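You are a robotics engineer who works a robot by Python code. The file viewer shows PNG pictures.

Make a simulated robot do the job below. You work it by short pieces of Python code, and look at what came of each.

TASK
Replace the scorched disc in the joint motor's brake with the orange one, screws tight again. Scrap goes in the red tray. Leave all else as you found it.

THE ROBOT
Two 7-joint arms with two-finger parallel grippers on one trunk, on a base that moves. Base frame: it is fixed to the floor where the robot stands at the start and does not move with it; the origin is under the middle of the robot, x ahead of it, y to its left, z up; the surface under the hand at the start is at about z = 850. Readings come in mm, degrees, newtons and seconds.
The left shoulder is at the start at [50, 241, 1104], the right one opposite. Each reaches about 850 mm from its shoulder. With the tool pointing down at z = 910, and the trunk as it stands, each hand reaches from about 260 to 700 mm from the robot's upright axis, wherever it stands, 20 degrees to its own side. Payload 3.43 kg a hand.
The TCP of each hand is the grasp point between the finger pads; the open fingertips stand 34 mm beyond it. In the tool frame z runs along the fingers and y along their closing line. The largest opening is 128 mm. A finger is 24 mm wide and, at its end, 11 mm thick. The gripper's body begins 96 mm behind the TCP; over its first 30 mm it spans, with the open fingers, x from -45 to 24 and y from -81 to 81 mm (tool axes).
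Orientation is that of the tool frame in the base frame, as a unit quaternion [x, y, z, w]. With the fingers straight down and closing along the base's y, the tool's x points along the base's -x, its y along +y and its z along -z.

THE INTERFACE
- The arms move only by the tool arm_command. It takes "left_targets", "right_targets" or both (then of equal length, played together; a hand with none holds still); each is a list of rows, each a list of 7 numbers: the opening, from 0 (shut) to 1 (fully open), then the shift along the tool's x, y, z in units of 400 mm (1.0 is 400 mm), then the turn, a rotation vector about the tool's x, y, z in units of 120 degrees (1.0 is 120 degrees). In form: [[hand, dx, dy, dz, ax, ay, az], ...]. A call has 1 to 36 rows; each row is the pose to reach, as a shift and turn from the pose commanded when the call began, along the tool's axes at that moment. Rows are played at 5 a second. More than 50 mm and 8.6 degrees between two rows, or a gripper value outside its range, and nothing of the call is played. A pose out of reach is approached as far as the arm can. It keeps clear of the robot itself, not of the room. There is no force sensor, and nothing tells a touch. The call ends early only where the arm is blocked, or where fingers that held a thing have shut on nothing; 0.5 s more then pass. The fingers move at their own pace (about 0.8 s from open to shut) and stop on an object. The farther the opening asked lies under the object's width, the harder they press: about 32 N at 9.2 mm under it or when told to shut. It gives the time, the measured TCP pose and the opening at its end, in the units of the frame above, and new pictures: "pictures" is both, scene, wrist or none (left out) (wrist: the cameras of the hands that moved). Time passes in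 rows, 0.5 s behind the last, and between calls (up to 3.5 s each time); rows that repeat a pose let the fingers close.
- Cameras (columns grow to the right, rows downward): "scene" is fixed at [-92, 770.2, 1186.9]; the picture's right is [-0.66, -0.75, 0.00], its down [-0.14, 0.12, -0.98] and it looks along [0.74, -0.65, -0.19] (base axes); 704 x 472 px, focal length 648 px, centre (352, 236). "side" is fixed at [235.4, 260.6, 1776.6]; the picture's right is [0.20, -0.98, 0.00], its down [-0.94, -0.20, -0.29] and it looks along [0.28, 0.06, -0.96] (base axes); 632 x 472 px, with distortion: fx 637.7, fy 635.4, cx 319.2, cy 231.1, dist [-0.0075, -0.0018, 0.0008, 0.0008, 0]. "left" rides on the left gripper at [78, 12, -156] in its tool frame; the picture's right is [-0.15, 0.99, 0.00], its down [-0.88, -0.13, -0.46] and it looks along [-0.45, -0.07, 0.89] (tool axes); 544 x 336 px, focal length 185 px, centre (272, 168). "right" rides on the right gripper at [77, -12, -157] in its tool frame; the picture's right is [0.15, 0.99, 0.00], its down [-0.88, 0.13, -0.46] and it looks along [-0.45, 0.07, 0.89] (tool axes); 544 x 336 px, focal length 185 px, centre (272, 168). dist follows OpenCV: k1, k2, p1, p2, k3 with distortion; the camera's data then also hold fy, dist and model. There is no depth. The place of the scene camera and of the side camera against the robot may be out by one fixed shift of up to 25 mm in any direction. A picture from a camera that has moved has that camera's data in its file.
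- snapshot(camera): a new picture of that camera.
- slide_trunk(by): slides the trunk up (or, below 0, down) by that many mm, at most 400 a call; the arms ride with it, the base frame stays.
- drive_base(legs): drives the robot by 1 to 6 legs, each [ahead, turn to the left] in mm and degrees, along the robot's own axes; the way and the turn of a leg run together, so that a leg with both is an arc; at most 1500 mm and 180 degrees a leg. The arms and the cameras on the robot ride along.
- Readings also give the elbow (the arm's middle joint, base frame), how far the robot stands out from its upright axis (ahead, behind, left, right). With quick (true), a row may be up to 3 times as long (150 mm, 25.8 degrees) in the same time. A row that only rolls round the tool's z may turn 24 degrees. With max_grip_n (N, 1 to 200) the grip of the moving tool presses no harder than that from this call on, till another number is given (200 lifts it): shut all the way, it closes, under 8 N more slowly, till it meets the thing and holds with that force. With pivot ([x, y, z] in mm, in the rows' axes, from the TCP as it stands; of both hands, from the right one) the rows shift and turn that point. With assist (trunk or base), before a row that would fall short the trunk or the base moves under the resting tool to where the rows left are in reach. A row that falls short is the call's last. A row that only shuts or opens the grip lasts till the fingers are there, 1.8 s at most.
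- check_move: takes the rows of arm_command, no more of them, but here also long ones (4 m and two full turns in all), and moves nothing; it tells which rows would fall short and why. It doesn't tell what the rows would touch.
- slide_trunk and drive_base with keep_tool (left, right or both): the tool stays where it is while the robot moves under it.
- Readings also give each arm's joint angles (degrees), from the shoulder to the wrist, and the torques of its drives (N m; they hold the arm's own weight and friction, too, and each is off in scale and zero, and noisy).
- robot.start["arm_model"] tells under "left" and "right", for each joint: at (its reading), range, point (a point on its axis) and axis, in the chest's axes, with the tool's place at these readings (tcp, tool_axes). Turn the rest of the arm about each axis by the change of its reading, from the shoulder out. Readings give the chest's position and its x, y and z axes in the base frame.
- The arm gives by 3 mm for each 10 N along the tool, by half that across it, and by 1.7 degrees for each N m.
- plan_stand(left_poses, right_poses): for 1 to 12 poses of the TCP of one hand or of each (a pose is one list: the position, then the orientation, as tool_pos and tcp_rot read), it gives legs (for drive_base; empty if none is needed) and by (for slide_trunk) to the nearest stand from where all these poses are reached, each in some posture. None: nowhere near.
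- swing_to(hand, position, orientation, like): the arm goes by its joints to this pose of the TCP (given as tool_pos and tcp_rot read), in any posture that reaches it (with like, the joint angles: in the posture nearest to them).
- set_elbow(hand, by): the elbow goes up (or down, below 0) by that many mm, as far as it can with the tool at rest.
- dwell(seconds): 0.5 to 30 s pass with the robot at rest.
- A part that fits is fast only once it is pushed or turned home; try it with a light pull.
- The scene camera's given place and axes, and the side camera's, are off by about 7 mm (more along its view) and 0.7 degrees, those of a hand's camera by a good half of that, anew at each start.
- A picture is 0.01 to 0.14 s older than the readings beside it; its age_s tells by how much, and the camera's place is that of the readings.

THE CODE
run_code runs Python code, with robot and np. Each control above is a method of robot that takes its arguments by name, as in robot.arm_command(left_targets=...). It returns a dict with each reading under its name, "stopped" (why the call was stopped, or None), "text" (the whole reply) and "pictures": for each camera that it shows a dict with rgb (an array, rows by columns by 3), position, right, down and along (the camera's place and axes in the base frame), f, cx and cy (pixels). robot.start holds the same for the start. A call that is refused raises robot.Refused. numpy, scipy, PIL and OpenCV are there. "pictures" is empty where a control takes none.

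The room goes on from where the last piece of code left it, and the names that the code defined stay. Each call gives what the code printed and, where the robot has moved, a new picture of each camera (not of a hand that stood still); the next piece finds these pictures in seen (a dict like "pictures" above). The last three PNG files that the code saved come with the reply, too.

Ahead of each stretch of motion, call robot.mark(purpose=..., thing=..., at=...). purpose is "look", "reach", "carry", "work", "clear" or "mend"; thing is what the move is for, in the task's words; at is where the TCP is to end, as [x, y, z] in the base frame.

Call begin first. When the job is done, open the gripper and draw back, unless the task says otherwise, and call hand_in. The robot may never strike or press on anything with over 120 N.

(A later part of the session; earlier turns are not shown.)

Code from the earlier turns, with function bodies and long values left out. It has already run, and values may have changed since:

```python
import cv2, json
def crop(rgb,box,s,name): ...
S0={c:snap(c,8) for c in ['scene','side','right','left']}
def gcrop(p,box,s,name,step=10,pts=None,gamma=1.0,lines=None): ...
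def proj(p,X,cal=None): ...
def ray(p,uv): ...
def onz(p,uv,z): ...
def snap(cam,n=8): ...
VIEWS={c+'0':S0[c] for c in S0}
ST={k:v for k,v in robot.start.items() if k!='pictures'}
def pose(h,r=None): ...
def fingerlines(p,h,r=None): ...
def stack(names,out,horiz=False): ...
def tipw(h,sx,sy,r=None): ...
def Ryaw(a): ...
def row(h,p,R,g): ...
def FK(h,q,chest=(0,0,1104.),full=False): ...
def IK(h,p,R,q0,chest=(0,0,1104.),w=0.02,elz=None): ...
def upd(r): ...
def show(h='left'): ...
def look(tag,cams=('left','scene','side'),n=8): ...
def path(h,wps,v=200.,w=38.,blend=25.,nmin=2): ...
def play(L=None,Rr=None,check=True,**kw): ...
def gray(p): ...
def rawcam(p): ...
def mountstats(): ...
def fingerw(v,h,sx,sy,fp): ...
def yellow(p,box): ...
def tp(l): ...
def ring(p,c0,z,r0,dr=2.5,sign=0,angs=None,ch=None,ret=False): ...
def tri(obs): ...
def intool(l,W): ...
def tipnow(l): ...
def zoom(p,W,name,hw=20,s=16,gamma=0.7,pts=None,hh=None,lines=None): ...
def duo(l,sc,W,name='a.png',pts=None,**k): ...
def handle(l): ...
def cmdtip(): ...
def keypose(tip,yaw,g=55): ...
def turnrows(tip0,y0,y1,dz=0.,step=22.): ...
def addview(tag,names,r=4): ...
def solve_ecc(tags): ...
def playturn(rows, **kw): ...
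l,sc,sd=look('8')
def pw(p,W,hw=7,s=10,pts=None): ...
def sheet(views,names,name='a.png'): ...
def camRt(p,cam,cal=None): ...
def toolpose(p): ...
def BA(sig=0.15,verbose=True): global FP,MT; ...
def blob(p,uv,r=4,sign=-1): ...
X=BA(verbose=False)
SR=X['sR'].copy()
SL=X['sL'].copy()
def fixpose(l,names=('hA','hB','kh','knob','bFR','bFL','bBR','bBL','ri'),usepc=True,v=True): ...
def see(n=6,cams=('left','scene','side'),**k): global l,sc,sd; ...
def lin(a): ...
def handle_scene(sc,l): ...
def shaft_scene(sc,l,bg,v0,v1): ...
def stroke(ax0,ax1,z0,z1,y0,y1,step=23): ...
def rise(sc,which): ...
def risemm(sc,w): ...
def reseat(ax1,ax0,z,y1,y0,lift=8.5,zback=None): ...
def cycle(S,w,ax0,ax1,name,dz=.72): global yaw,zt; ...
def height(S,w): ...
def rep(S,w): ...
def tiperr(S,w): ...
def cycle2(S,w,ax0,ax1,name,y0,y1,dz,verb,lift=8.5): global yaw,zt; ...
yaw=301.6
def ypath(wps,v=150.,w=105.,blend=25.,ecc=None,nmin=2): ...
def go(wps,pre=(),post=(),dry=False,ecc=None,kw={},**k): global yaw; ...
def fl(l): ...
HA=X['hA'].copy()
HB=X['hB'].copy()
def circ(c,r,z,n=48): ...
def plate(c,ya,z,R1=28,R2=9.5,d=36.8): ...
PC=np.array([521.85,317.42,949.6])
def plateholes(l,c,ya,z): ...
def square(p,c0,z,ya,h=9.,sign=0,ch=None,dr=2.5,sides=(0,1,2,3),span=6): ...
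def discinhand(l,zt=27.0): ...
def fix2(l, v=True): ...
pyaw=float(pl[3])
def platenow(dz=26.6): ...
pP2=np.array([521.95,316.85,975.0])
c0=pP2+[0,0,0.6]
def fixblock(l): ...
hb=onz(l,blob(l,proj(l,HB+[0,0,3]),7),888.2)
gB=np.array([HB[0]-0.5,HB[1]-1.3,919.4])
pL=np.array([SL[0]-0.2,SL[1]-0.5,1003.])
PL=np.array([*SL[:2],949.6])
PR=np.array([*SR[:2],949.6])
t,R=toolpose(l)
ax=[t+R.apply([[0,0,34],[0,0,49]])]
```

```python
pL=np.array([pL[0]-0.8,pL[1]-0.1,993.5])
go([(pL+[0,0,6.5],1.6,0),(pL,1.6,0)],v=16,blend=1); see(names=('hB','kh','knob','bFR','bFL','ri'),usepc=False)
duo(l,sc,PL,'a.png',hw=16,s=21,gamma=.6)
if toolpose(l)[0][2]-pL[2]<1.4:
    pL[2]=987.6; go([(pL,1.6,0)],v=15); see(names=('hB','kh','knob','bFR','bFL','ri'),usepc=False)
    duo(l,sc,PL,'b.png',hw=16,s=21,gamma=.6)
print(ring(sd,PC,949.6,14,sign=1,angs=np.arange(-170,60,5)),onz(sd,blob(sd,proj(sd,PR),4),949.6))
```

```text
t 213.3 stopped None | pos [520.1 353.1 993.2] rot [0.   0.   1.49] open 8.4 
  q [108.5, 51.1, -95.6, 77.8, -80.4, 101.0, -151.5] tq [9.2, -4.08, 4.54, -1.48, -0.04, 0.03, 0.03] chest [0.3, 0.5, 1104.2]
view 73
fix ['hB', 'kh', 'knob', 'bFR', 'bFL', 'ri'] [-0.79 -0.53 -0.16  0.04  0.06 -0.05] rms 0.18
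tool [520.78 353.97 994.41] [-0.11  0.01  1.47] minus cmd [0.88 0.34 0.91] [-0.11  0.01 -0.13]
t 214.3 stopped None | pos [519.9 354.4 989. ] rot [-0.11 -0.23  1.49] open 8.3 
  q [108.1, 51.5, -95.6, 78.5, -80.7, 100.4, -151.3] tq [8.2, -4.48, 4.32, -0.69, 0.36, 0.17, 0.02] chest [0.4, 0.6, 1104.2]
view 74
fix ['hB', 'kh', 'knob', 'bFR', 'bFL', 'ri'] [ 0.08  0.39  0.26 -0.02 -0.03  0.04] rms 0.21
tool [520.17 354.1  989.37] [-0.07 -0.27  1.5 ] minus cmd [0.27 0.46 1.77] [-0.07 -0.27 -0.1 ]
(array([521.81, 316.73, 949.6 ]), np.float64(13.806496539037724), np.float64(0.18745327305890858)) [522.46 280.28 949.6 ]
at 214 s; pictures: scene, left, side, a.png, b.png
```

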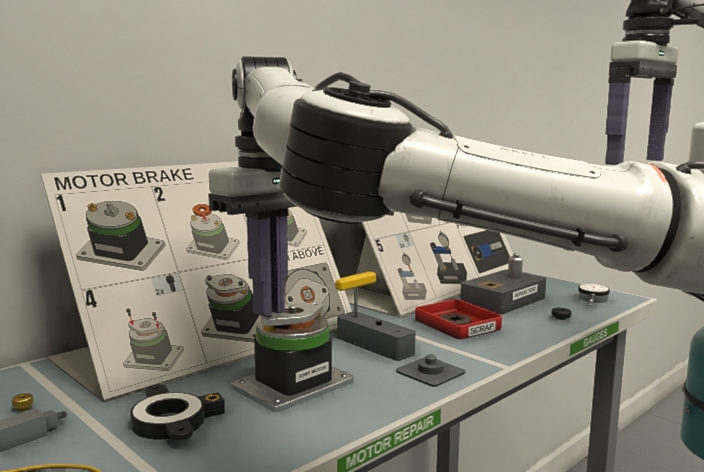

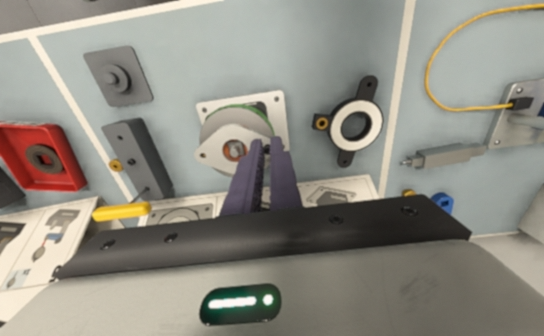

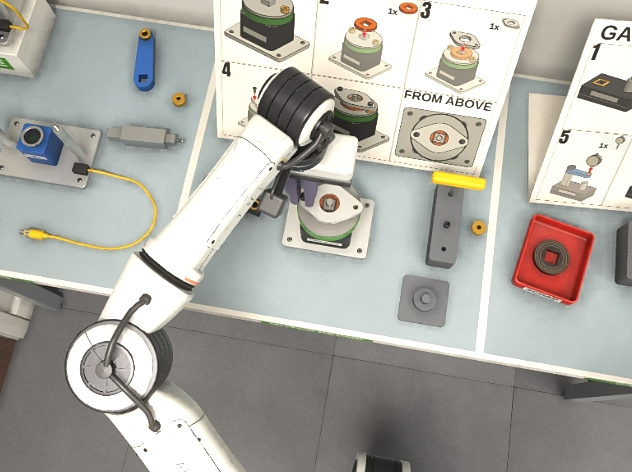

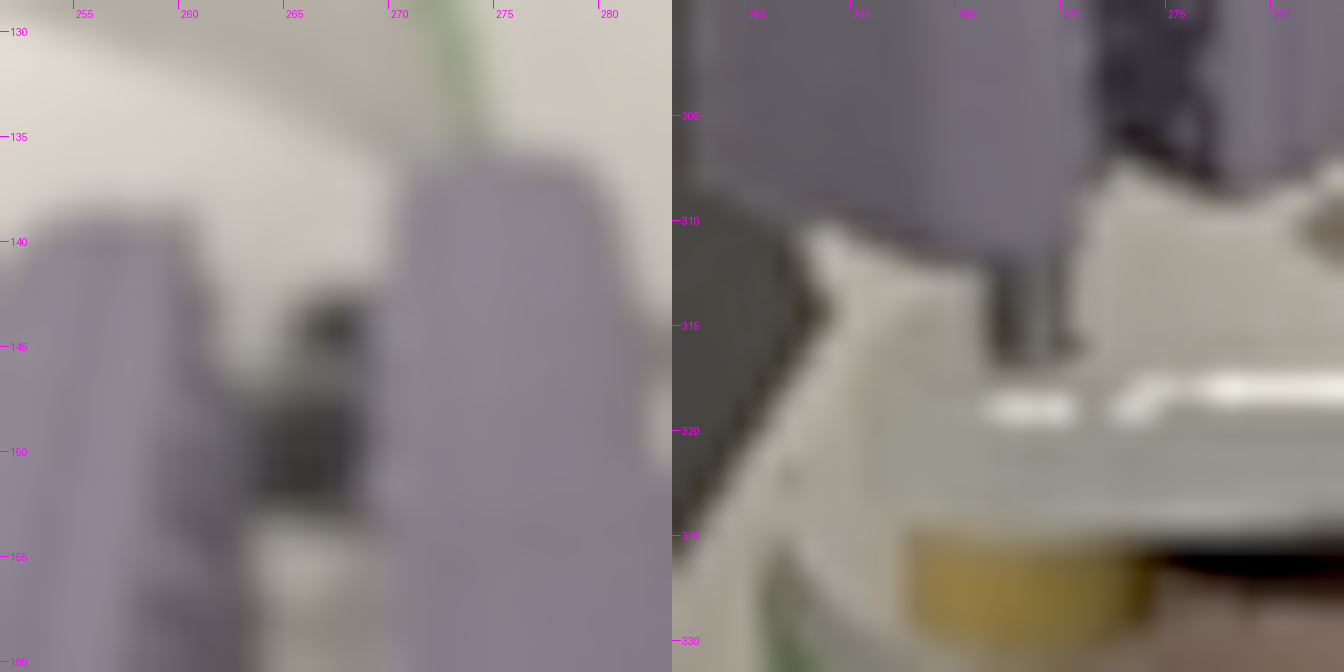

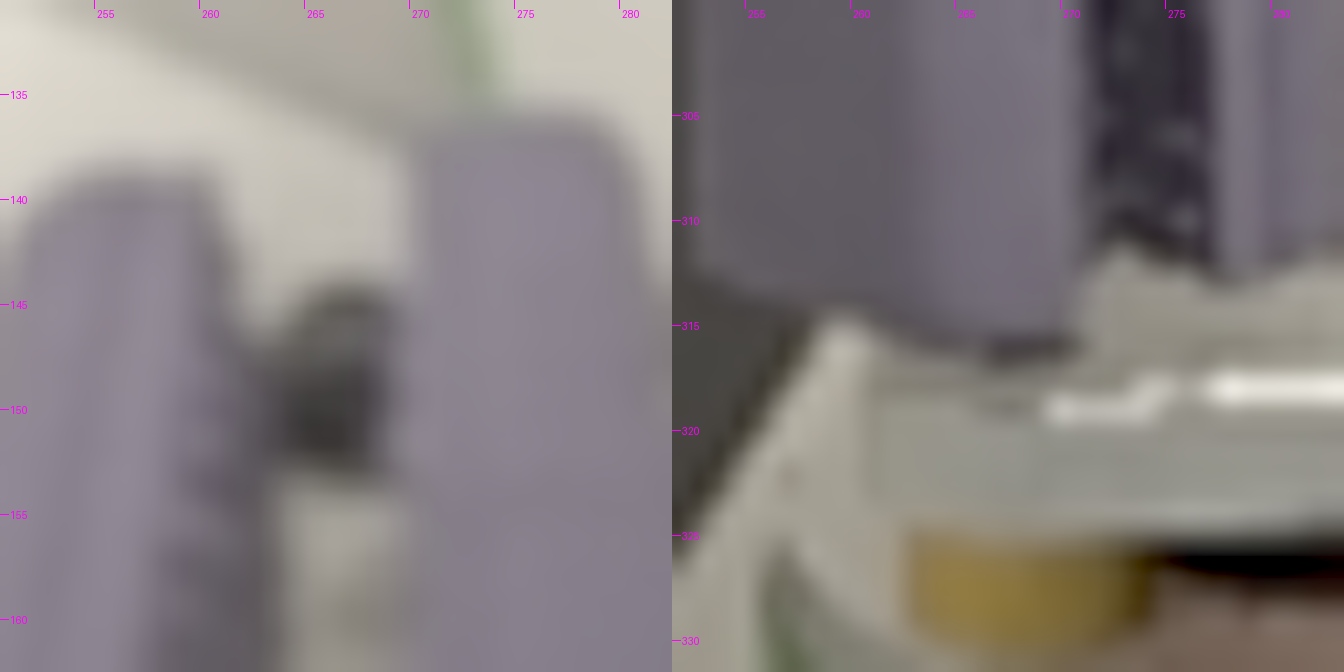

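```python
c0=pL+[0.2,0,1.0]
robot.mark(purpose='clear',thing='left screw',at=(c0+[0,0,22]).tolist())
playturn([(c0,Ryaw(yaw),20)])
robot.mark(purpose='reach',thing='right screw in the block',at=[HA[0],HA[1],919.5])
go([(c0+[0,0,22],yaw,20,60),([535,215,1005],1.6,20),([HA[0]-.4,HA[1]-.6,965],1.6,20),([HA[0]-.4,HA[1]-.6,931],1.6,20,60)],blend=12)
see(names=('hB','knob'),usepc=False)
r_=ring(l,HA,888,4.6,sign=1); print(r_,intool(l,r_[0]))
duo(l,sc,HA+[0,0,5],pts=[HA+[0,0,5.5]],lines=fl(l),hw=28,s=12); zoom(sc,PC,'t1.png',hw=45,hh=22,s=14); zoom(VIEWS['scene44'],PC,'t2.png',hw=45,hh=22,s=14); stack(['t1.png','t2.png'],'b.png')
```

```text
t 218.6 stopped None | pos [543.9 142.2 931.3] rot [ 0.11 -0.11  1.6 ] open 20.3 
  q [100.6, 25.7, -95.5, 75.5, -80.7, 91.5, -129.0] tq [10.91, -0.03, 4.51, -1.63, -0.05, -0.05, -0.01] chest [0.5, -0.2, 1105.2]
view 75
fix ['hB', 'knob'] [ 0.22  0.02 -0.23  0.01  0.02 -0.04] rms 0.08
tool [543.51 142.81 931.45] [ 0.18 -0.08  1.55] minus cmd [0.38 0.18 0.45] [ 0.18 -0.08 -0.05]
(array([543.72, 143.84, 888.  ]), np.float64(5.248889112425505), np.float64(0.5796567517829945)) [-0.18  0.89 43.45]
at 219 s; pictures: scene, left, side, a.png, b.png
```

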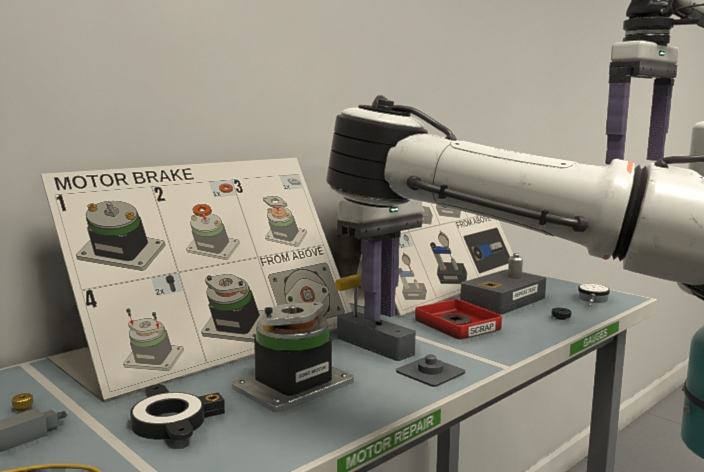

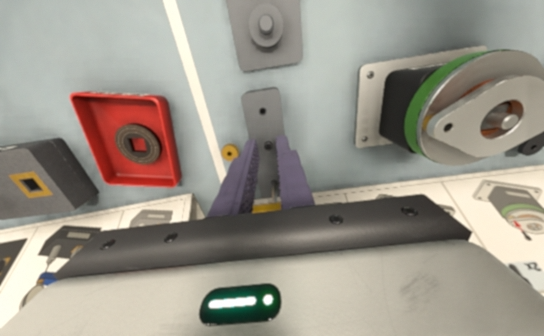

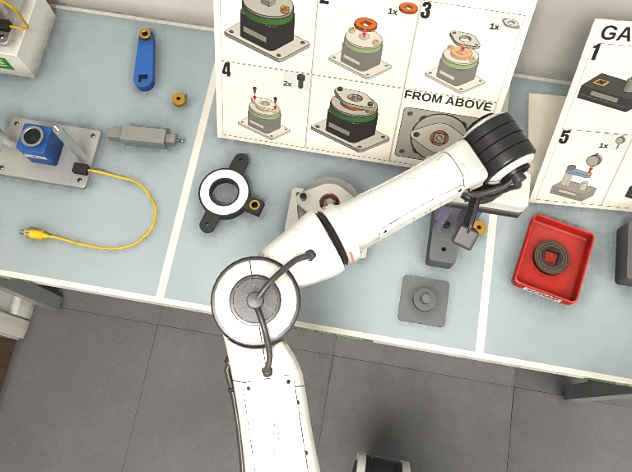

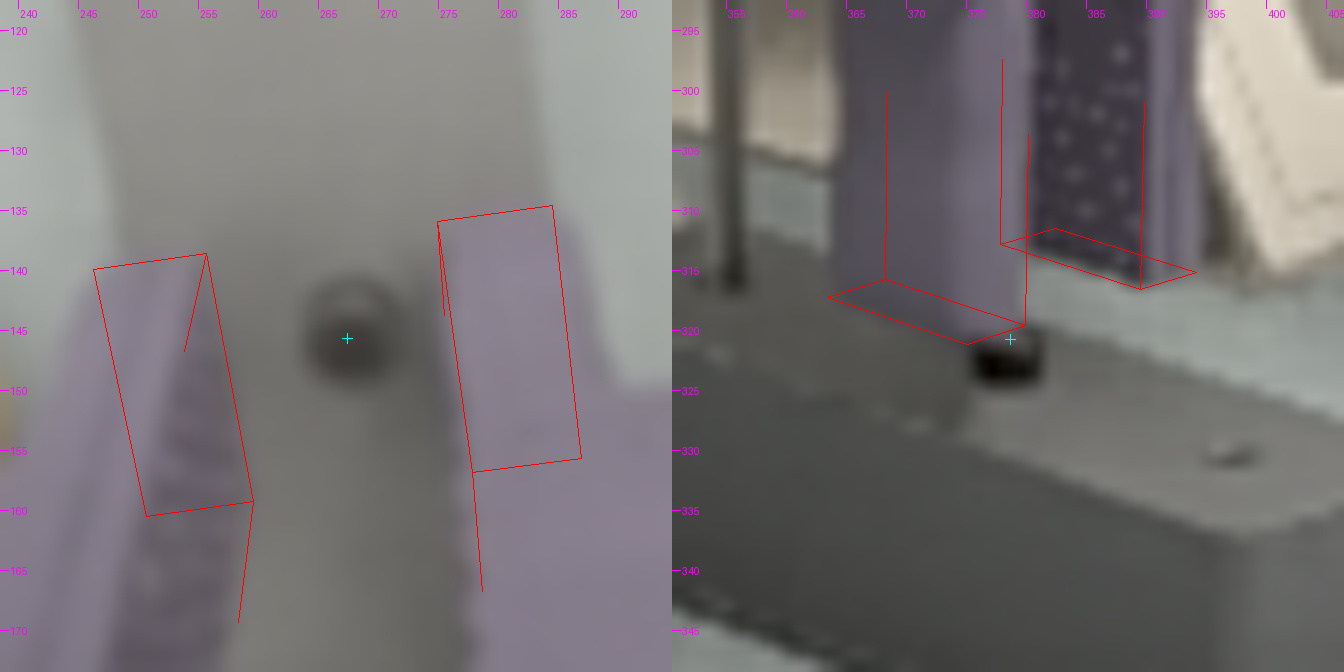

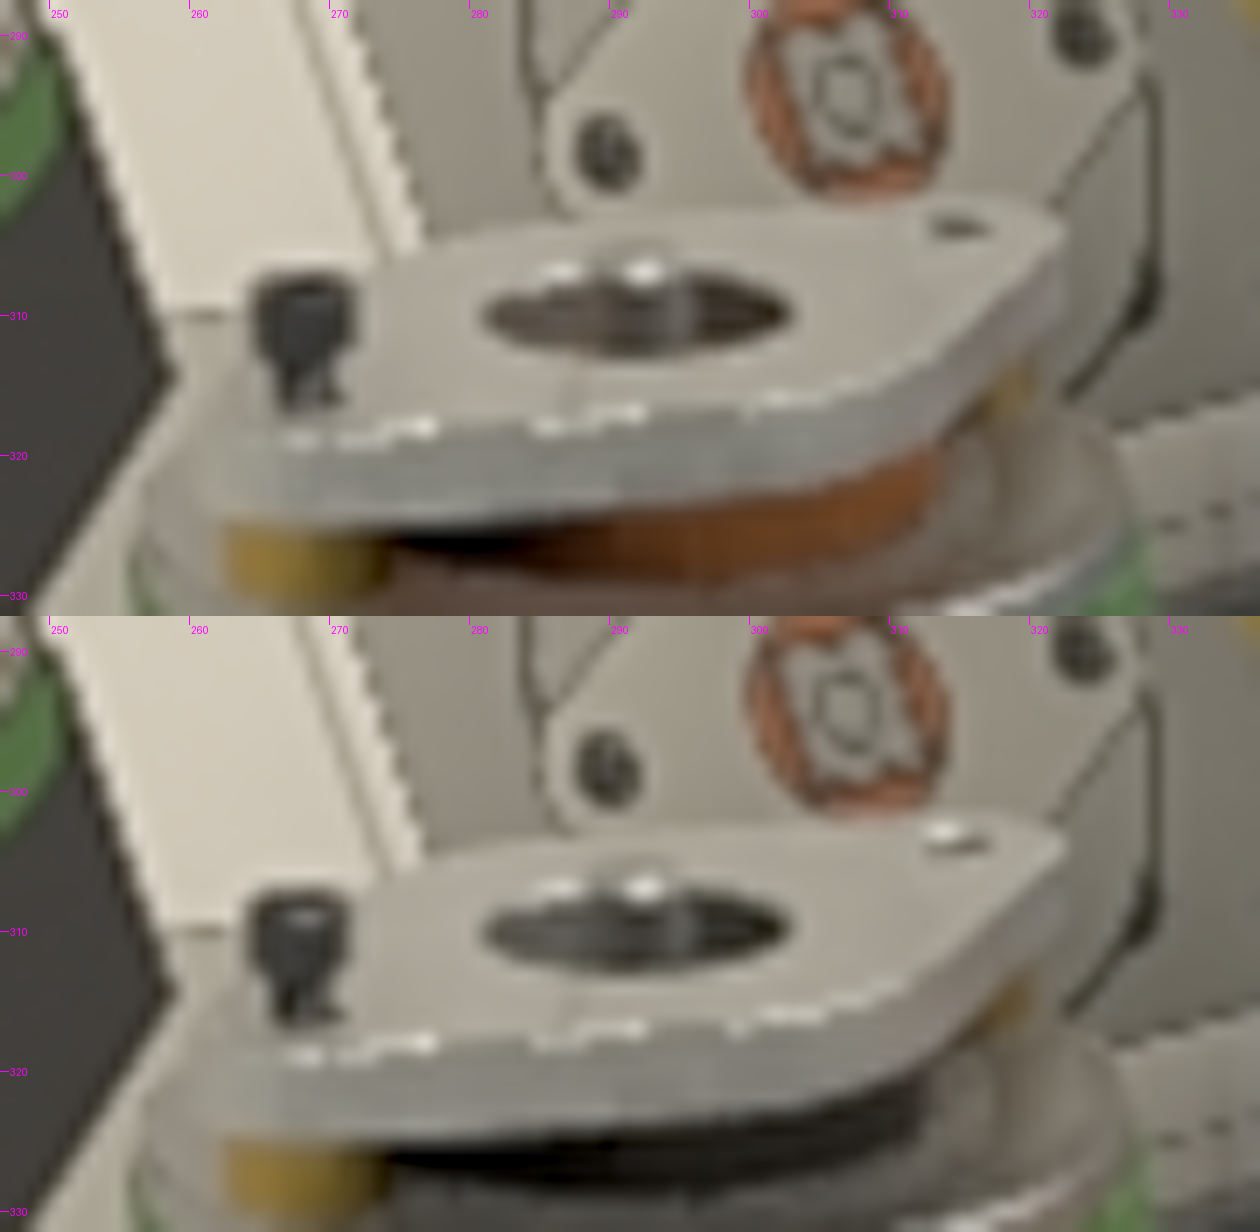

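```python
gA=np.array([HA[0]-0.3,HA[1]+0.1,919.3])
go([(gA,1.6,16)],v=25,post=[12.5,0]); see(names=('hB','knob'),usepc=False); GA=(toolpose(l),dict(ST))
duo(l,sc,HA+[0,0,5],'a.png',hw=16,s=21,gamma=.6)
assert 7.5<ST['left_opening']<10.5
robot.mark(purpose='carry',thing='right screw into the plate',at=[SR[0],SR[1],988.5])
pR=np.array([SR[0]-0.5,SR[1]-0.7,1003.])
go([(gA+[0,0,30],1.6,0,50),([535,205,1016],1.6,0),([pR[0],pR[1],1016],1.6,0),(pR,1.6,0,40)],blend=14)
see(names=('hA','hB','kh','knob','bFR','bFL','ri'),usepc=False)
t,R=toolpose(l); ax=[t+R.apply([[0,0,34],[0,0,48.3]])]; print(ax[0][1]-PR)
duo(l,sc,PR,'b.png',hw=16,s=21,pts=[PR],lines=ax,gamma=.6); zoom(sd,PR,'t1.png',pts=[PR],lines=ax); zoom(sd,PL,'t2.png',pts=[PL]); stack(['t1.png','t2.png'],'c.png',True)
print(gray(sc)[291:307,309:321].round(0)); print(proj(sc,ax[0]),proj(sc,PR))
```

```text
t 220.6 stopped None | pos [544.2 143.3 919.5] rot [ 0.11 -0.11  1.6 ] open 8.5 
  q [99.5, 25.8, -95.9, 75.8, -81.3, 90.4, -128.9] tq [11.09, -0.59, 4.8, -1.12, -0.04, 0.02, 0.05] chest [0.5, -0.2, 1105.2]
view 76
fix ['hB', 'knob'] [ 0.11 -0.41 -0.12 -0.    0.02 -0.05] rms 0.08
tool [544.1  143.15 920.12] [ 0.05 -0.04  1.53] minus cmd [ 0.87 -0.18  0.82] [ 0.06 -0.04 -0.07]
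t 223.5 stopped None | pos [ 522.2  279.7 1001.1] rot [ 0.11 -0.11  1.6 ] open 8.5 
  q [108.0, 43.8, -93.4, 80.2, -78.8, 101.1, -141.4] tq [9.74, -1.8, 4.66, -0.99, -0.02, -0.02, 0.08] chest [0.5, -0.2, 1104.9]
view 77
fix ['hA', 'hB', 'kh', 'knob', 'bFR', 'bFL', 'ri'] [-0.31 -0.52 -0.24 -0.02  0.06  0.06] rms 0.15
tool [ 522.61  280.22 1002.66] [0.11 0.02 1.56] minus cmd [ 0.43  0.28 -0.34] [ 0.11  0.02 -0.04]
[-0.09 -0.33  4.76]
[[ 38.  41.  48.  59.  66.  72.  72.  70.  79. 137. 161. 161.]
 [ 42.  42.  42.  52.  56.  62.  64.  61.  83. 148. 154. 154.]
 [ 82.  78.  60.  47.  35.  40.  58.  56. 106. 156. 154. 150.]
 [101. 112.  98.  68.  28.  31.  68.  64. 122. 156. 153. 150.]
 [ 98. 118. 108.  78.  32.  28.  65.  63. 118. 155. 154. 152.]
 [106. 123. 123.  87.  36.  24.  57.  61. 110. 153. 153. 151.]
 [106. 122. 125.  95.  45.  25.  55.  61. 115. 153. 152. 150.]
 [106.  77.  89.  82.  40.  23.  53.  61. 108. 151. 150. 149.]
 [ 85.  59.  58.  64.  39.  16.  42.  74. 114. 150. 150. 148.]
 [ 69.  83.  85.  86.  78.  60.  61.  96. 143. 152. 148. 148.]
 [ 88.  89.  86.  90. 125. 132. 133. 147. 151. 148. 147. 149.]
 [105. 103. 106. 115. 124. 126. 126. 129. 129. 130. 135. 143.]
 [119. 115. 116. 116.  93.  78.  81.  91. 114. 126. 126. 128.]
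 [122. 118. 122. 120.  90.  61.  57.  66.  92. 124. 129. 129.]
 [123. 122. 124. 125. 117. 116. 119. 129. 128. 130. 129. 134.]
 [126. 124. 125. 127. 129. 131. 130. 131. 128. 128. 132. 138.]]
[[314.76 289.7 ]
 [314.84 300.37]] [314.62 303.94]
at 224 s; pictures: scene, left, side, a.png, b.png, c.png
```

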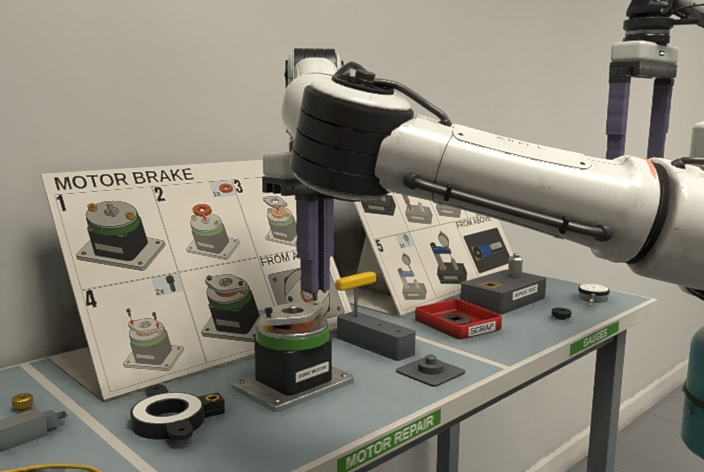

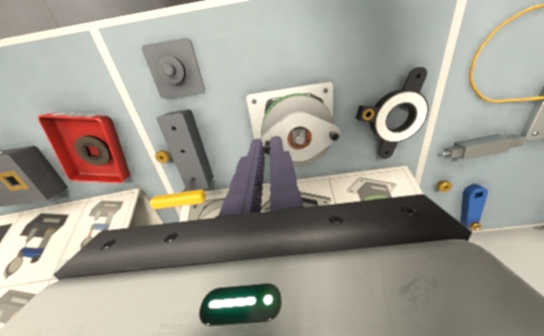

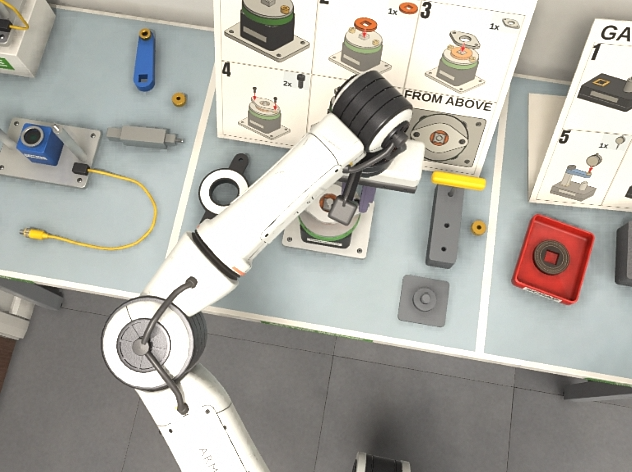

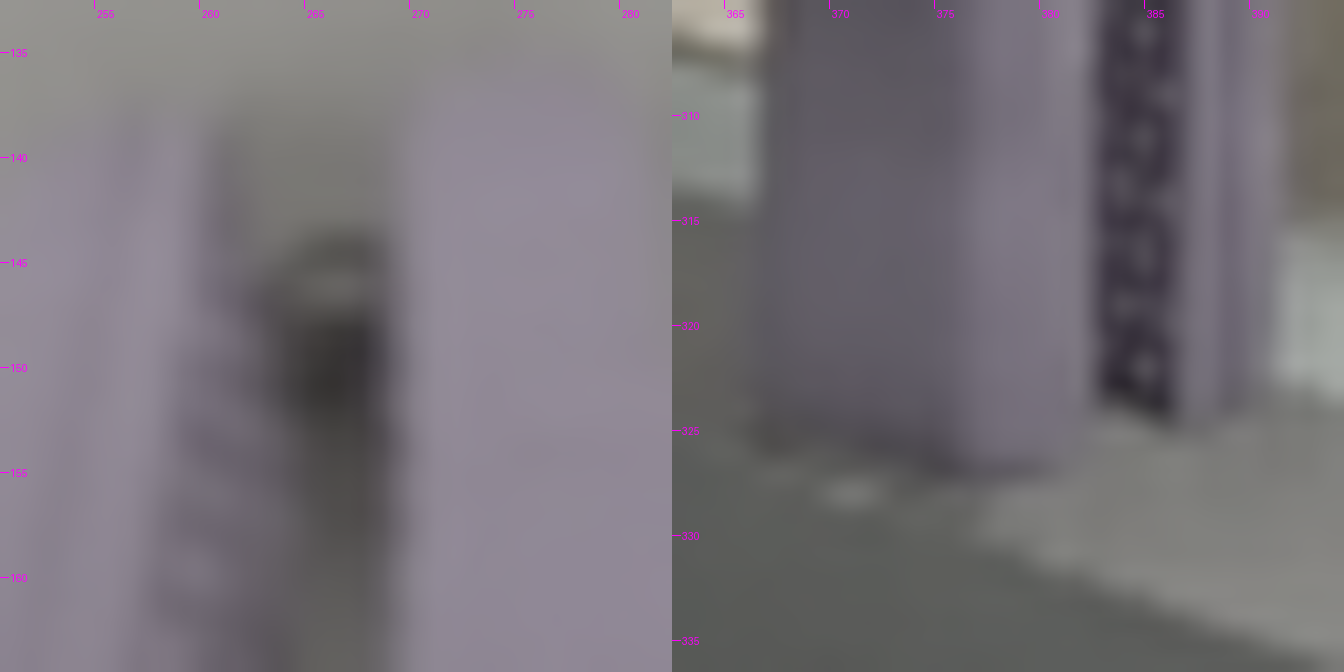

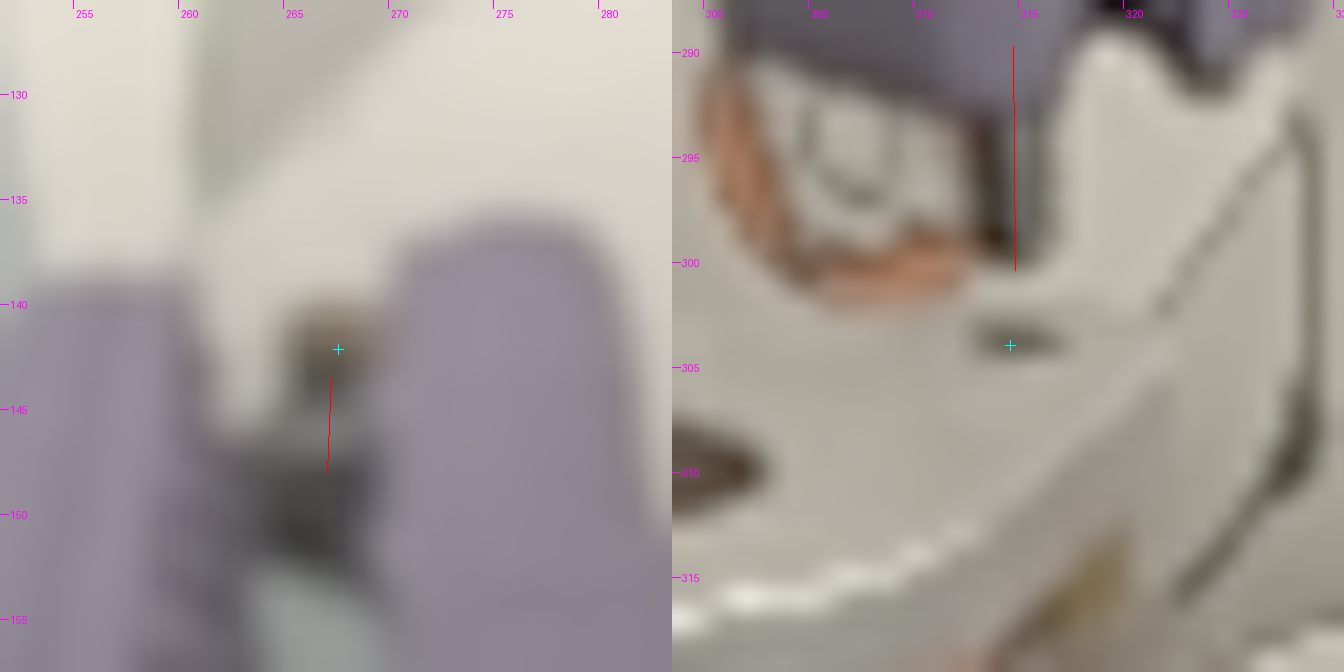

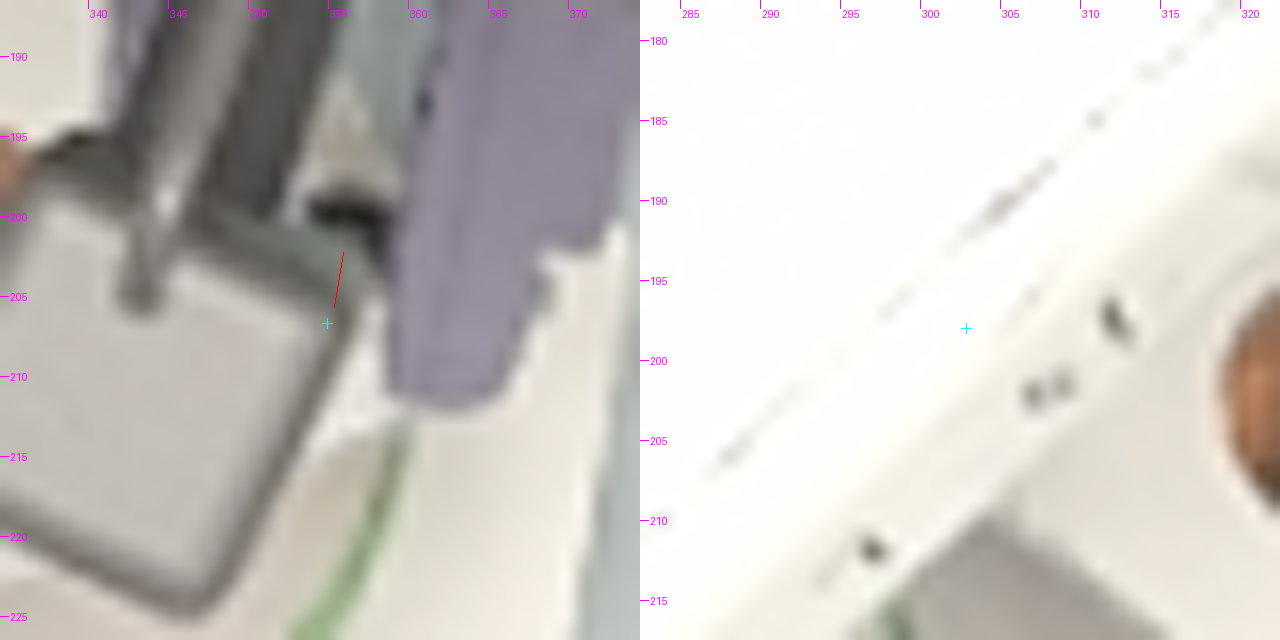

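```python
pR=np.array([pR[0],pR[1]+0.1,993.5]); NM=('hA','hB','kh','knob','bFR','bFL','ri')
go([(pR,1.6,0)],v=18); see(names=NM,usepc=False)
duo(l,sc,PR,'a.png',hw=16,s=21,gamma=.6)
if toolpose(l)[0][2]-pR[2]<1.4:
    pR[2]=988.0; go([(pR,1.6,0)],v=15); see(names=NM,usepc=False)
    duo(l,sc,PR,'b.png',hw=16,s=21,gamma=.6)
```

```text
t 224.7 stopped None | pos [522.9 279.9 993.6] rot [0.11 0.   1.6 ] open 8.5 
  q [107.2, 44.2, -93.6, 81.0, -79.2, 100.2, -141.1] tq [9.79, -1.76, 4.74, -1.75, 0.0, -0.02, 0.04] chest [0.5, -0.2, 1104.9]
view 78
fix ['hA', 'hB', 'kh', 'knob', 'bFR', 'bFL', 'ri'] [-0.38 -0.53  0.85 -0.07  0.01  0.12] rms 0.16
tool [522.17 279.85 993.83] [ 0.05 -0.08  1.51] minus cmd [-0.01 -0.19  0.33] [ 0.05 -0.08 -0.09]
t 225.6 stopped None | pos [523.2 280.  987.7] rot [ 0.11 -0.34  1.49] open 8.5 
  q [106.7, 44.6, -93.7, 81.7, -79.6, 99.4, -140.9] tq [8.33, -1.81, 4.11, 0.14, 0.47, 0.47, 0.07] chest [0.7, -0.3, 1105.0]
view 79
fix ['hA', 'hB', 'kh', 'knob', 'bFR', 'bFL', 'ri'] [-0.01  0.72 -0.14  0.01  0.01  0.03] rms 0.10
tool [522.76 280.1  989.2 ] [ 0.08 -0.4   1.58] minus cmd [0.58 0.06 1.2 ] [ 0.09 -0.4  -0.02]
at 226 s; pictures: scene, left, side, a.png, b.png
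```

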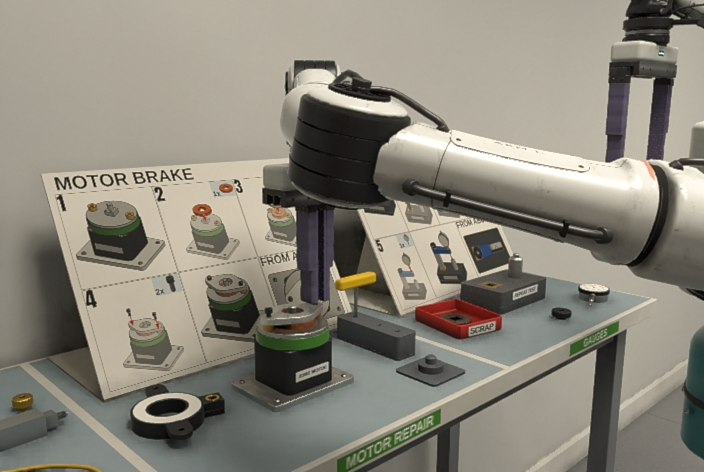

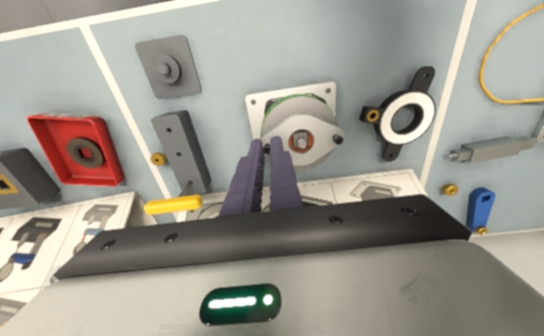

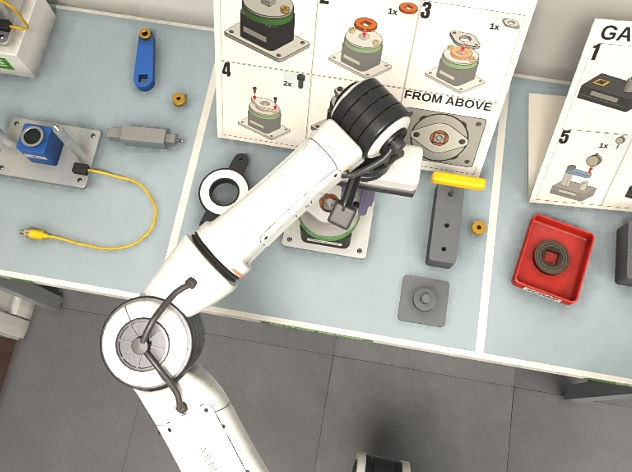

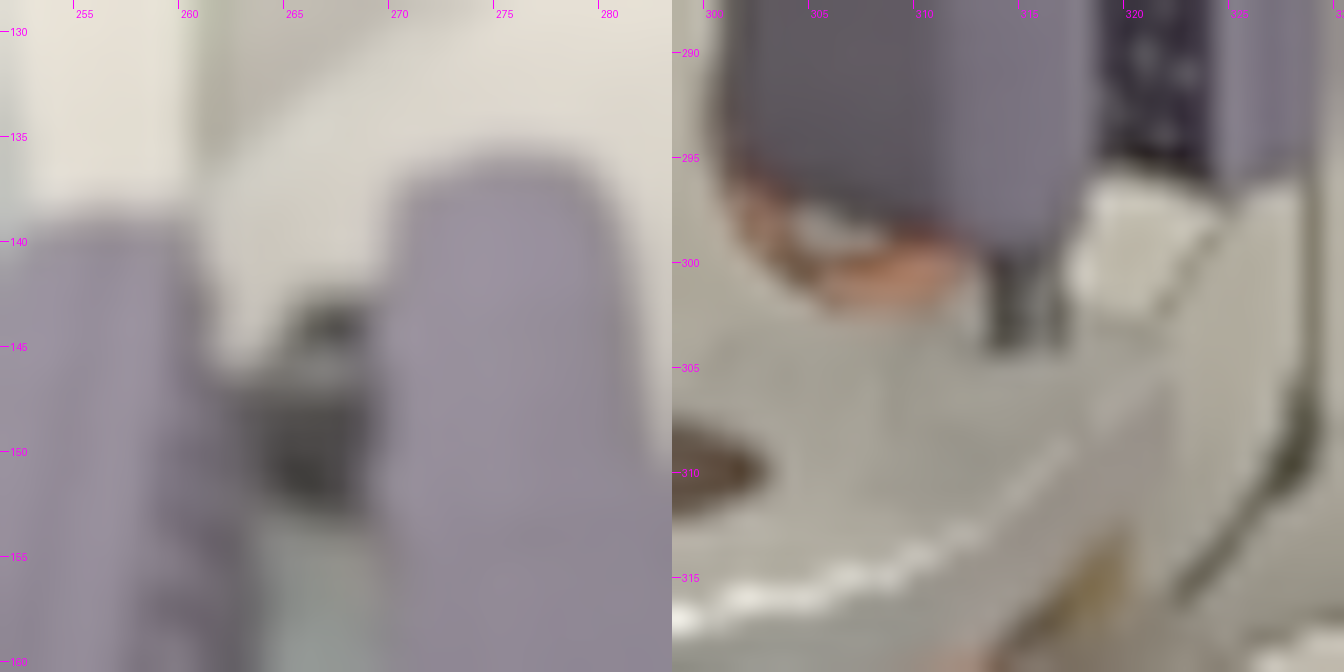

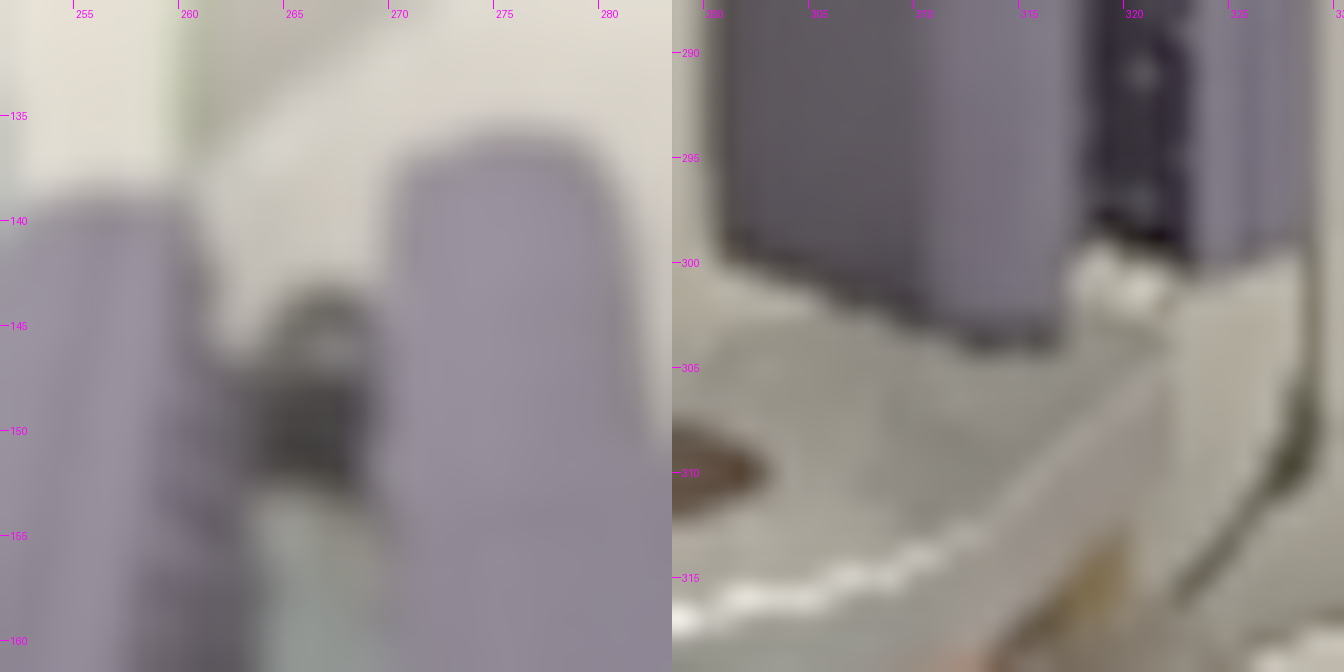

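```python
c0=pR+[0.4,0.1,0.8]
robot.mark(purpose='clear',thing='right screw',at=(c0+[0,0,22]).tolist())
playturn([(c0,Ryaw(yaw),20)])
c=yellow(sd,(425,165,492,195)); c_0=yellow(S0['side'],(425,165,492,195))
def cen(c): M=cv2.moments(c.astype(np.float32)); return np.array((M['m10']/M['m00'],M['m01']/M['m00'])),np.degrees(.5*np.arctan2(2*M['mu11'],M['mu20']-M['mu02']))
print(cen(c),cen(c_0)); HC=X['hc']+onz(sd,cen(c)[0],942.4)-onz(sd,cen(c_0)[0],942.4); print(HC)
robot.mark(purpose='reach',thing='T-handle hex key',at=[HC[0],HC[1],962.5])
go([(c0+[0,0,22],yaw,24,60),([HC[0],HC[1],1012],1.6,94),([HC[0],HC[1],993],1.6,92,60)],blend=12)
see(names=('hA','hB','knob'),usepc=False)
h_=onz(l,cen(yellow(l,(215,120,318,170)))[0],942.4); print(h_,intool(l,h_))
zoom(l,HC,'a.png',hw=60,hh=35,s=9,lines=fl(l)); zoom(sc,PC,'t1.png',hw=45,hh=22,s=14); zoom(VIEWS['scene38'],PC,'t2.png',hw=45,hh=22,s=14); stack(['t1.png','t2.png'],'b.png'); SC_LOOSE=sc; L_LOOSE=l
```

```text
(array([458.09, 180.21]), np.float64(8.823350486729964)) (array([457.88, 180.06]), np.float64(8.847693154289775))
[593.47 144.23 942.34]
t 229.0 stopped None | pos [592.9 143.3 993. ] rot [0.11 0.   1.6 ] open 93.0 
  q [104.6, 15.5, -93.9, 52.0, -79.0, 98.6, -141.7] tq [11.59, 0.75, 3.86, -0.97, -0.02, -0.04, 0.07] chest [0.5, -0.2, 1105.2]
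view 80
fix ['hA', 'hB', 'knob'] [-1.08  0.77 -0.22  0.04  0.04 -0.05] rms 0.04
tool [593.46 144.05 992.94] [ 0.19 -0.03  1.57] minus cmd [-0.01 -0.18 -0.06] [ 0.19 -0.03 -0.03]
[593.59 144.77 942.4 ] [-0.11  0.55 50.54]
at 229 s; pictures: scene, left, side, a.png, b.png
```

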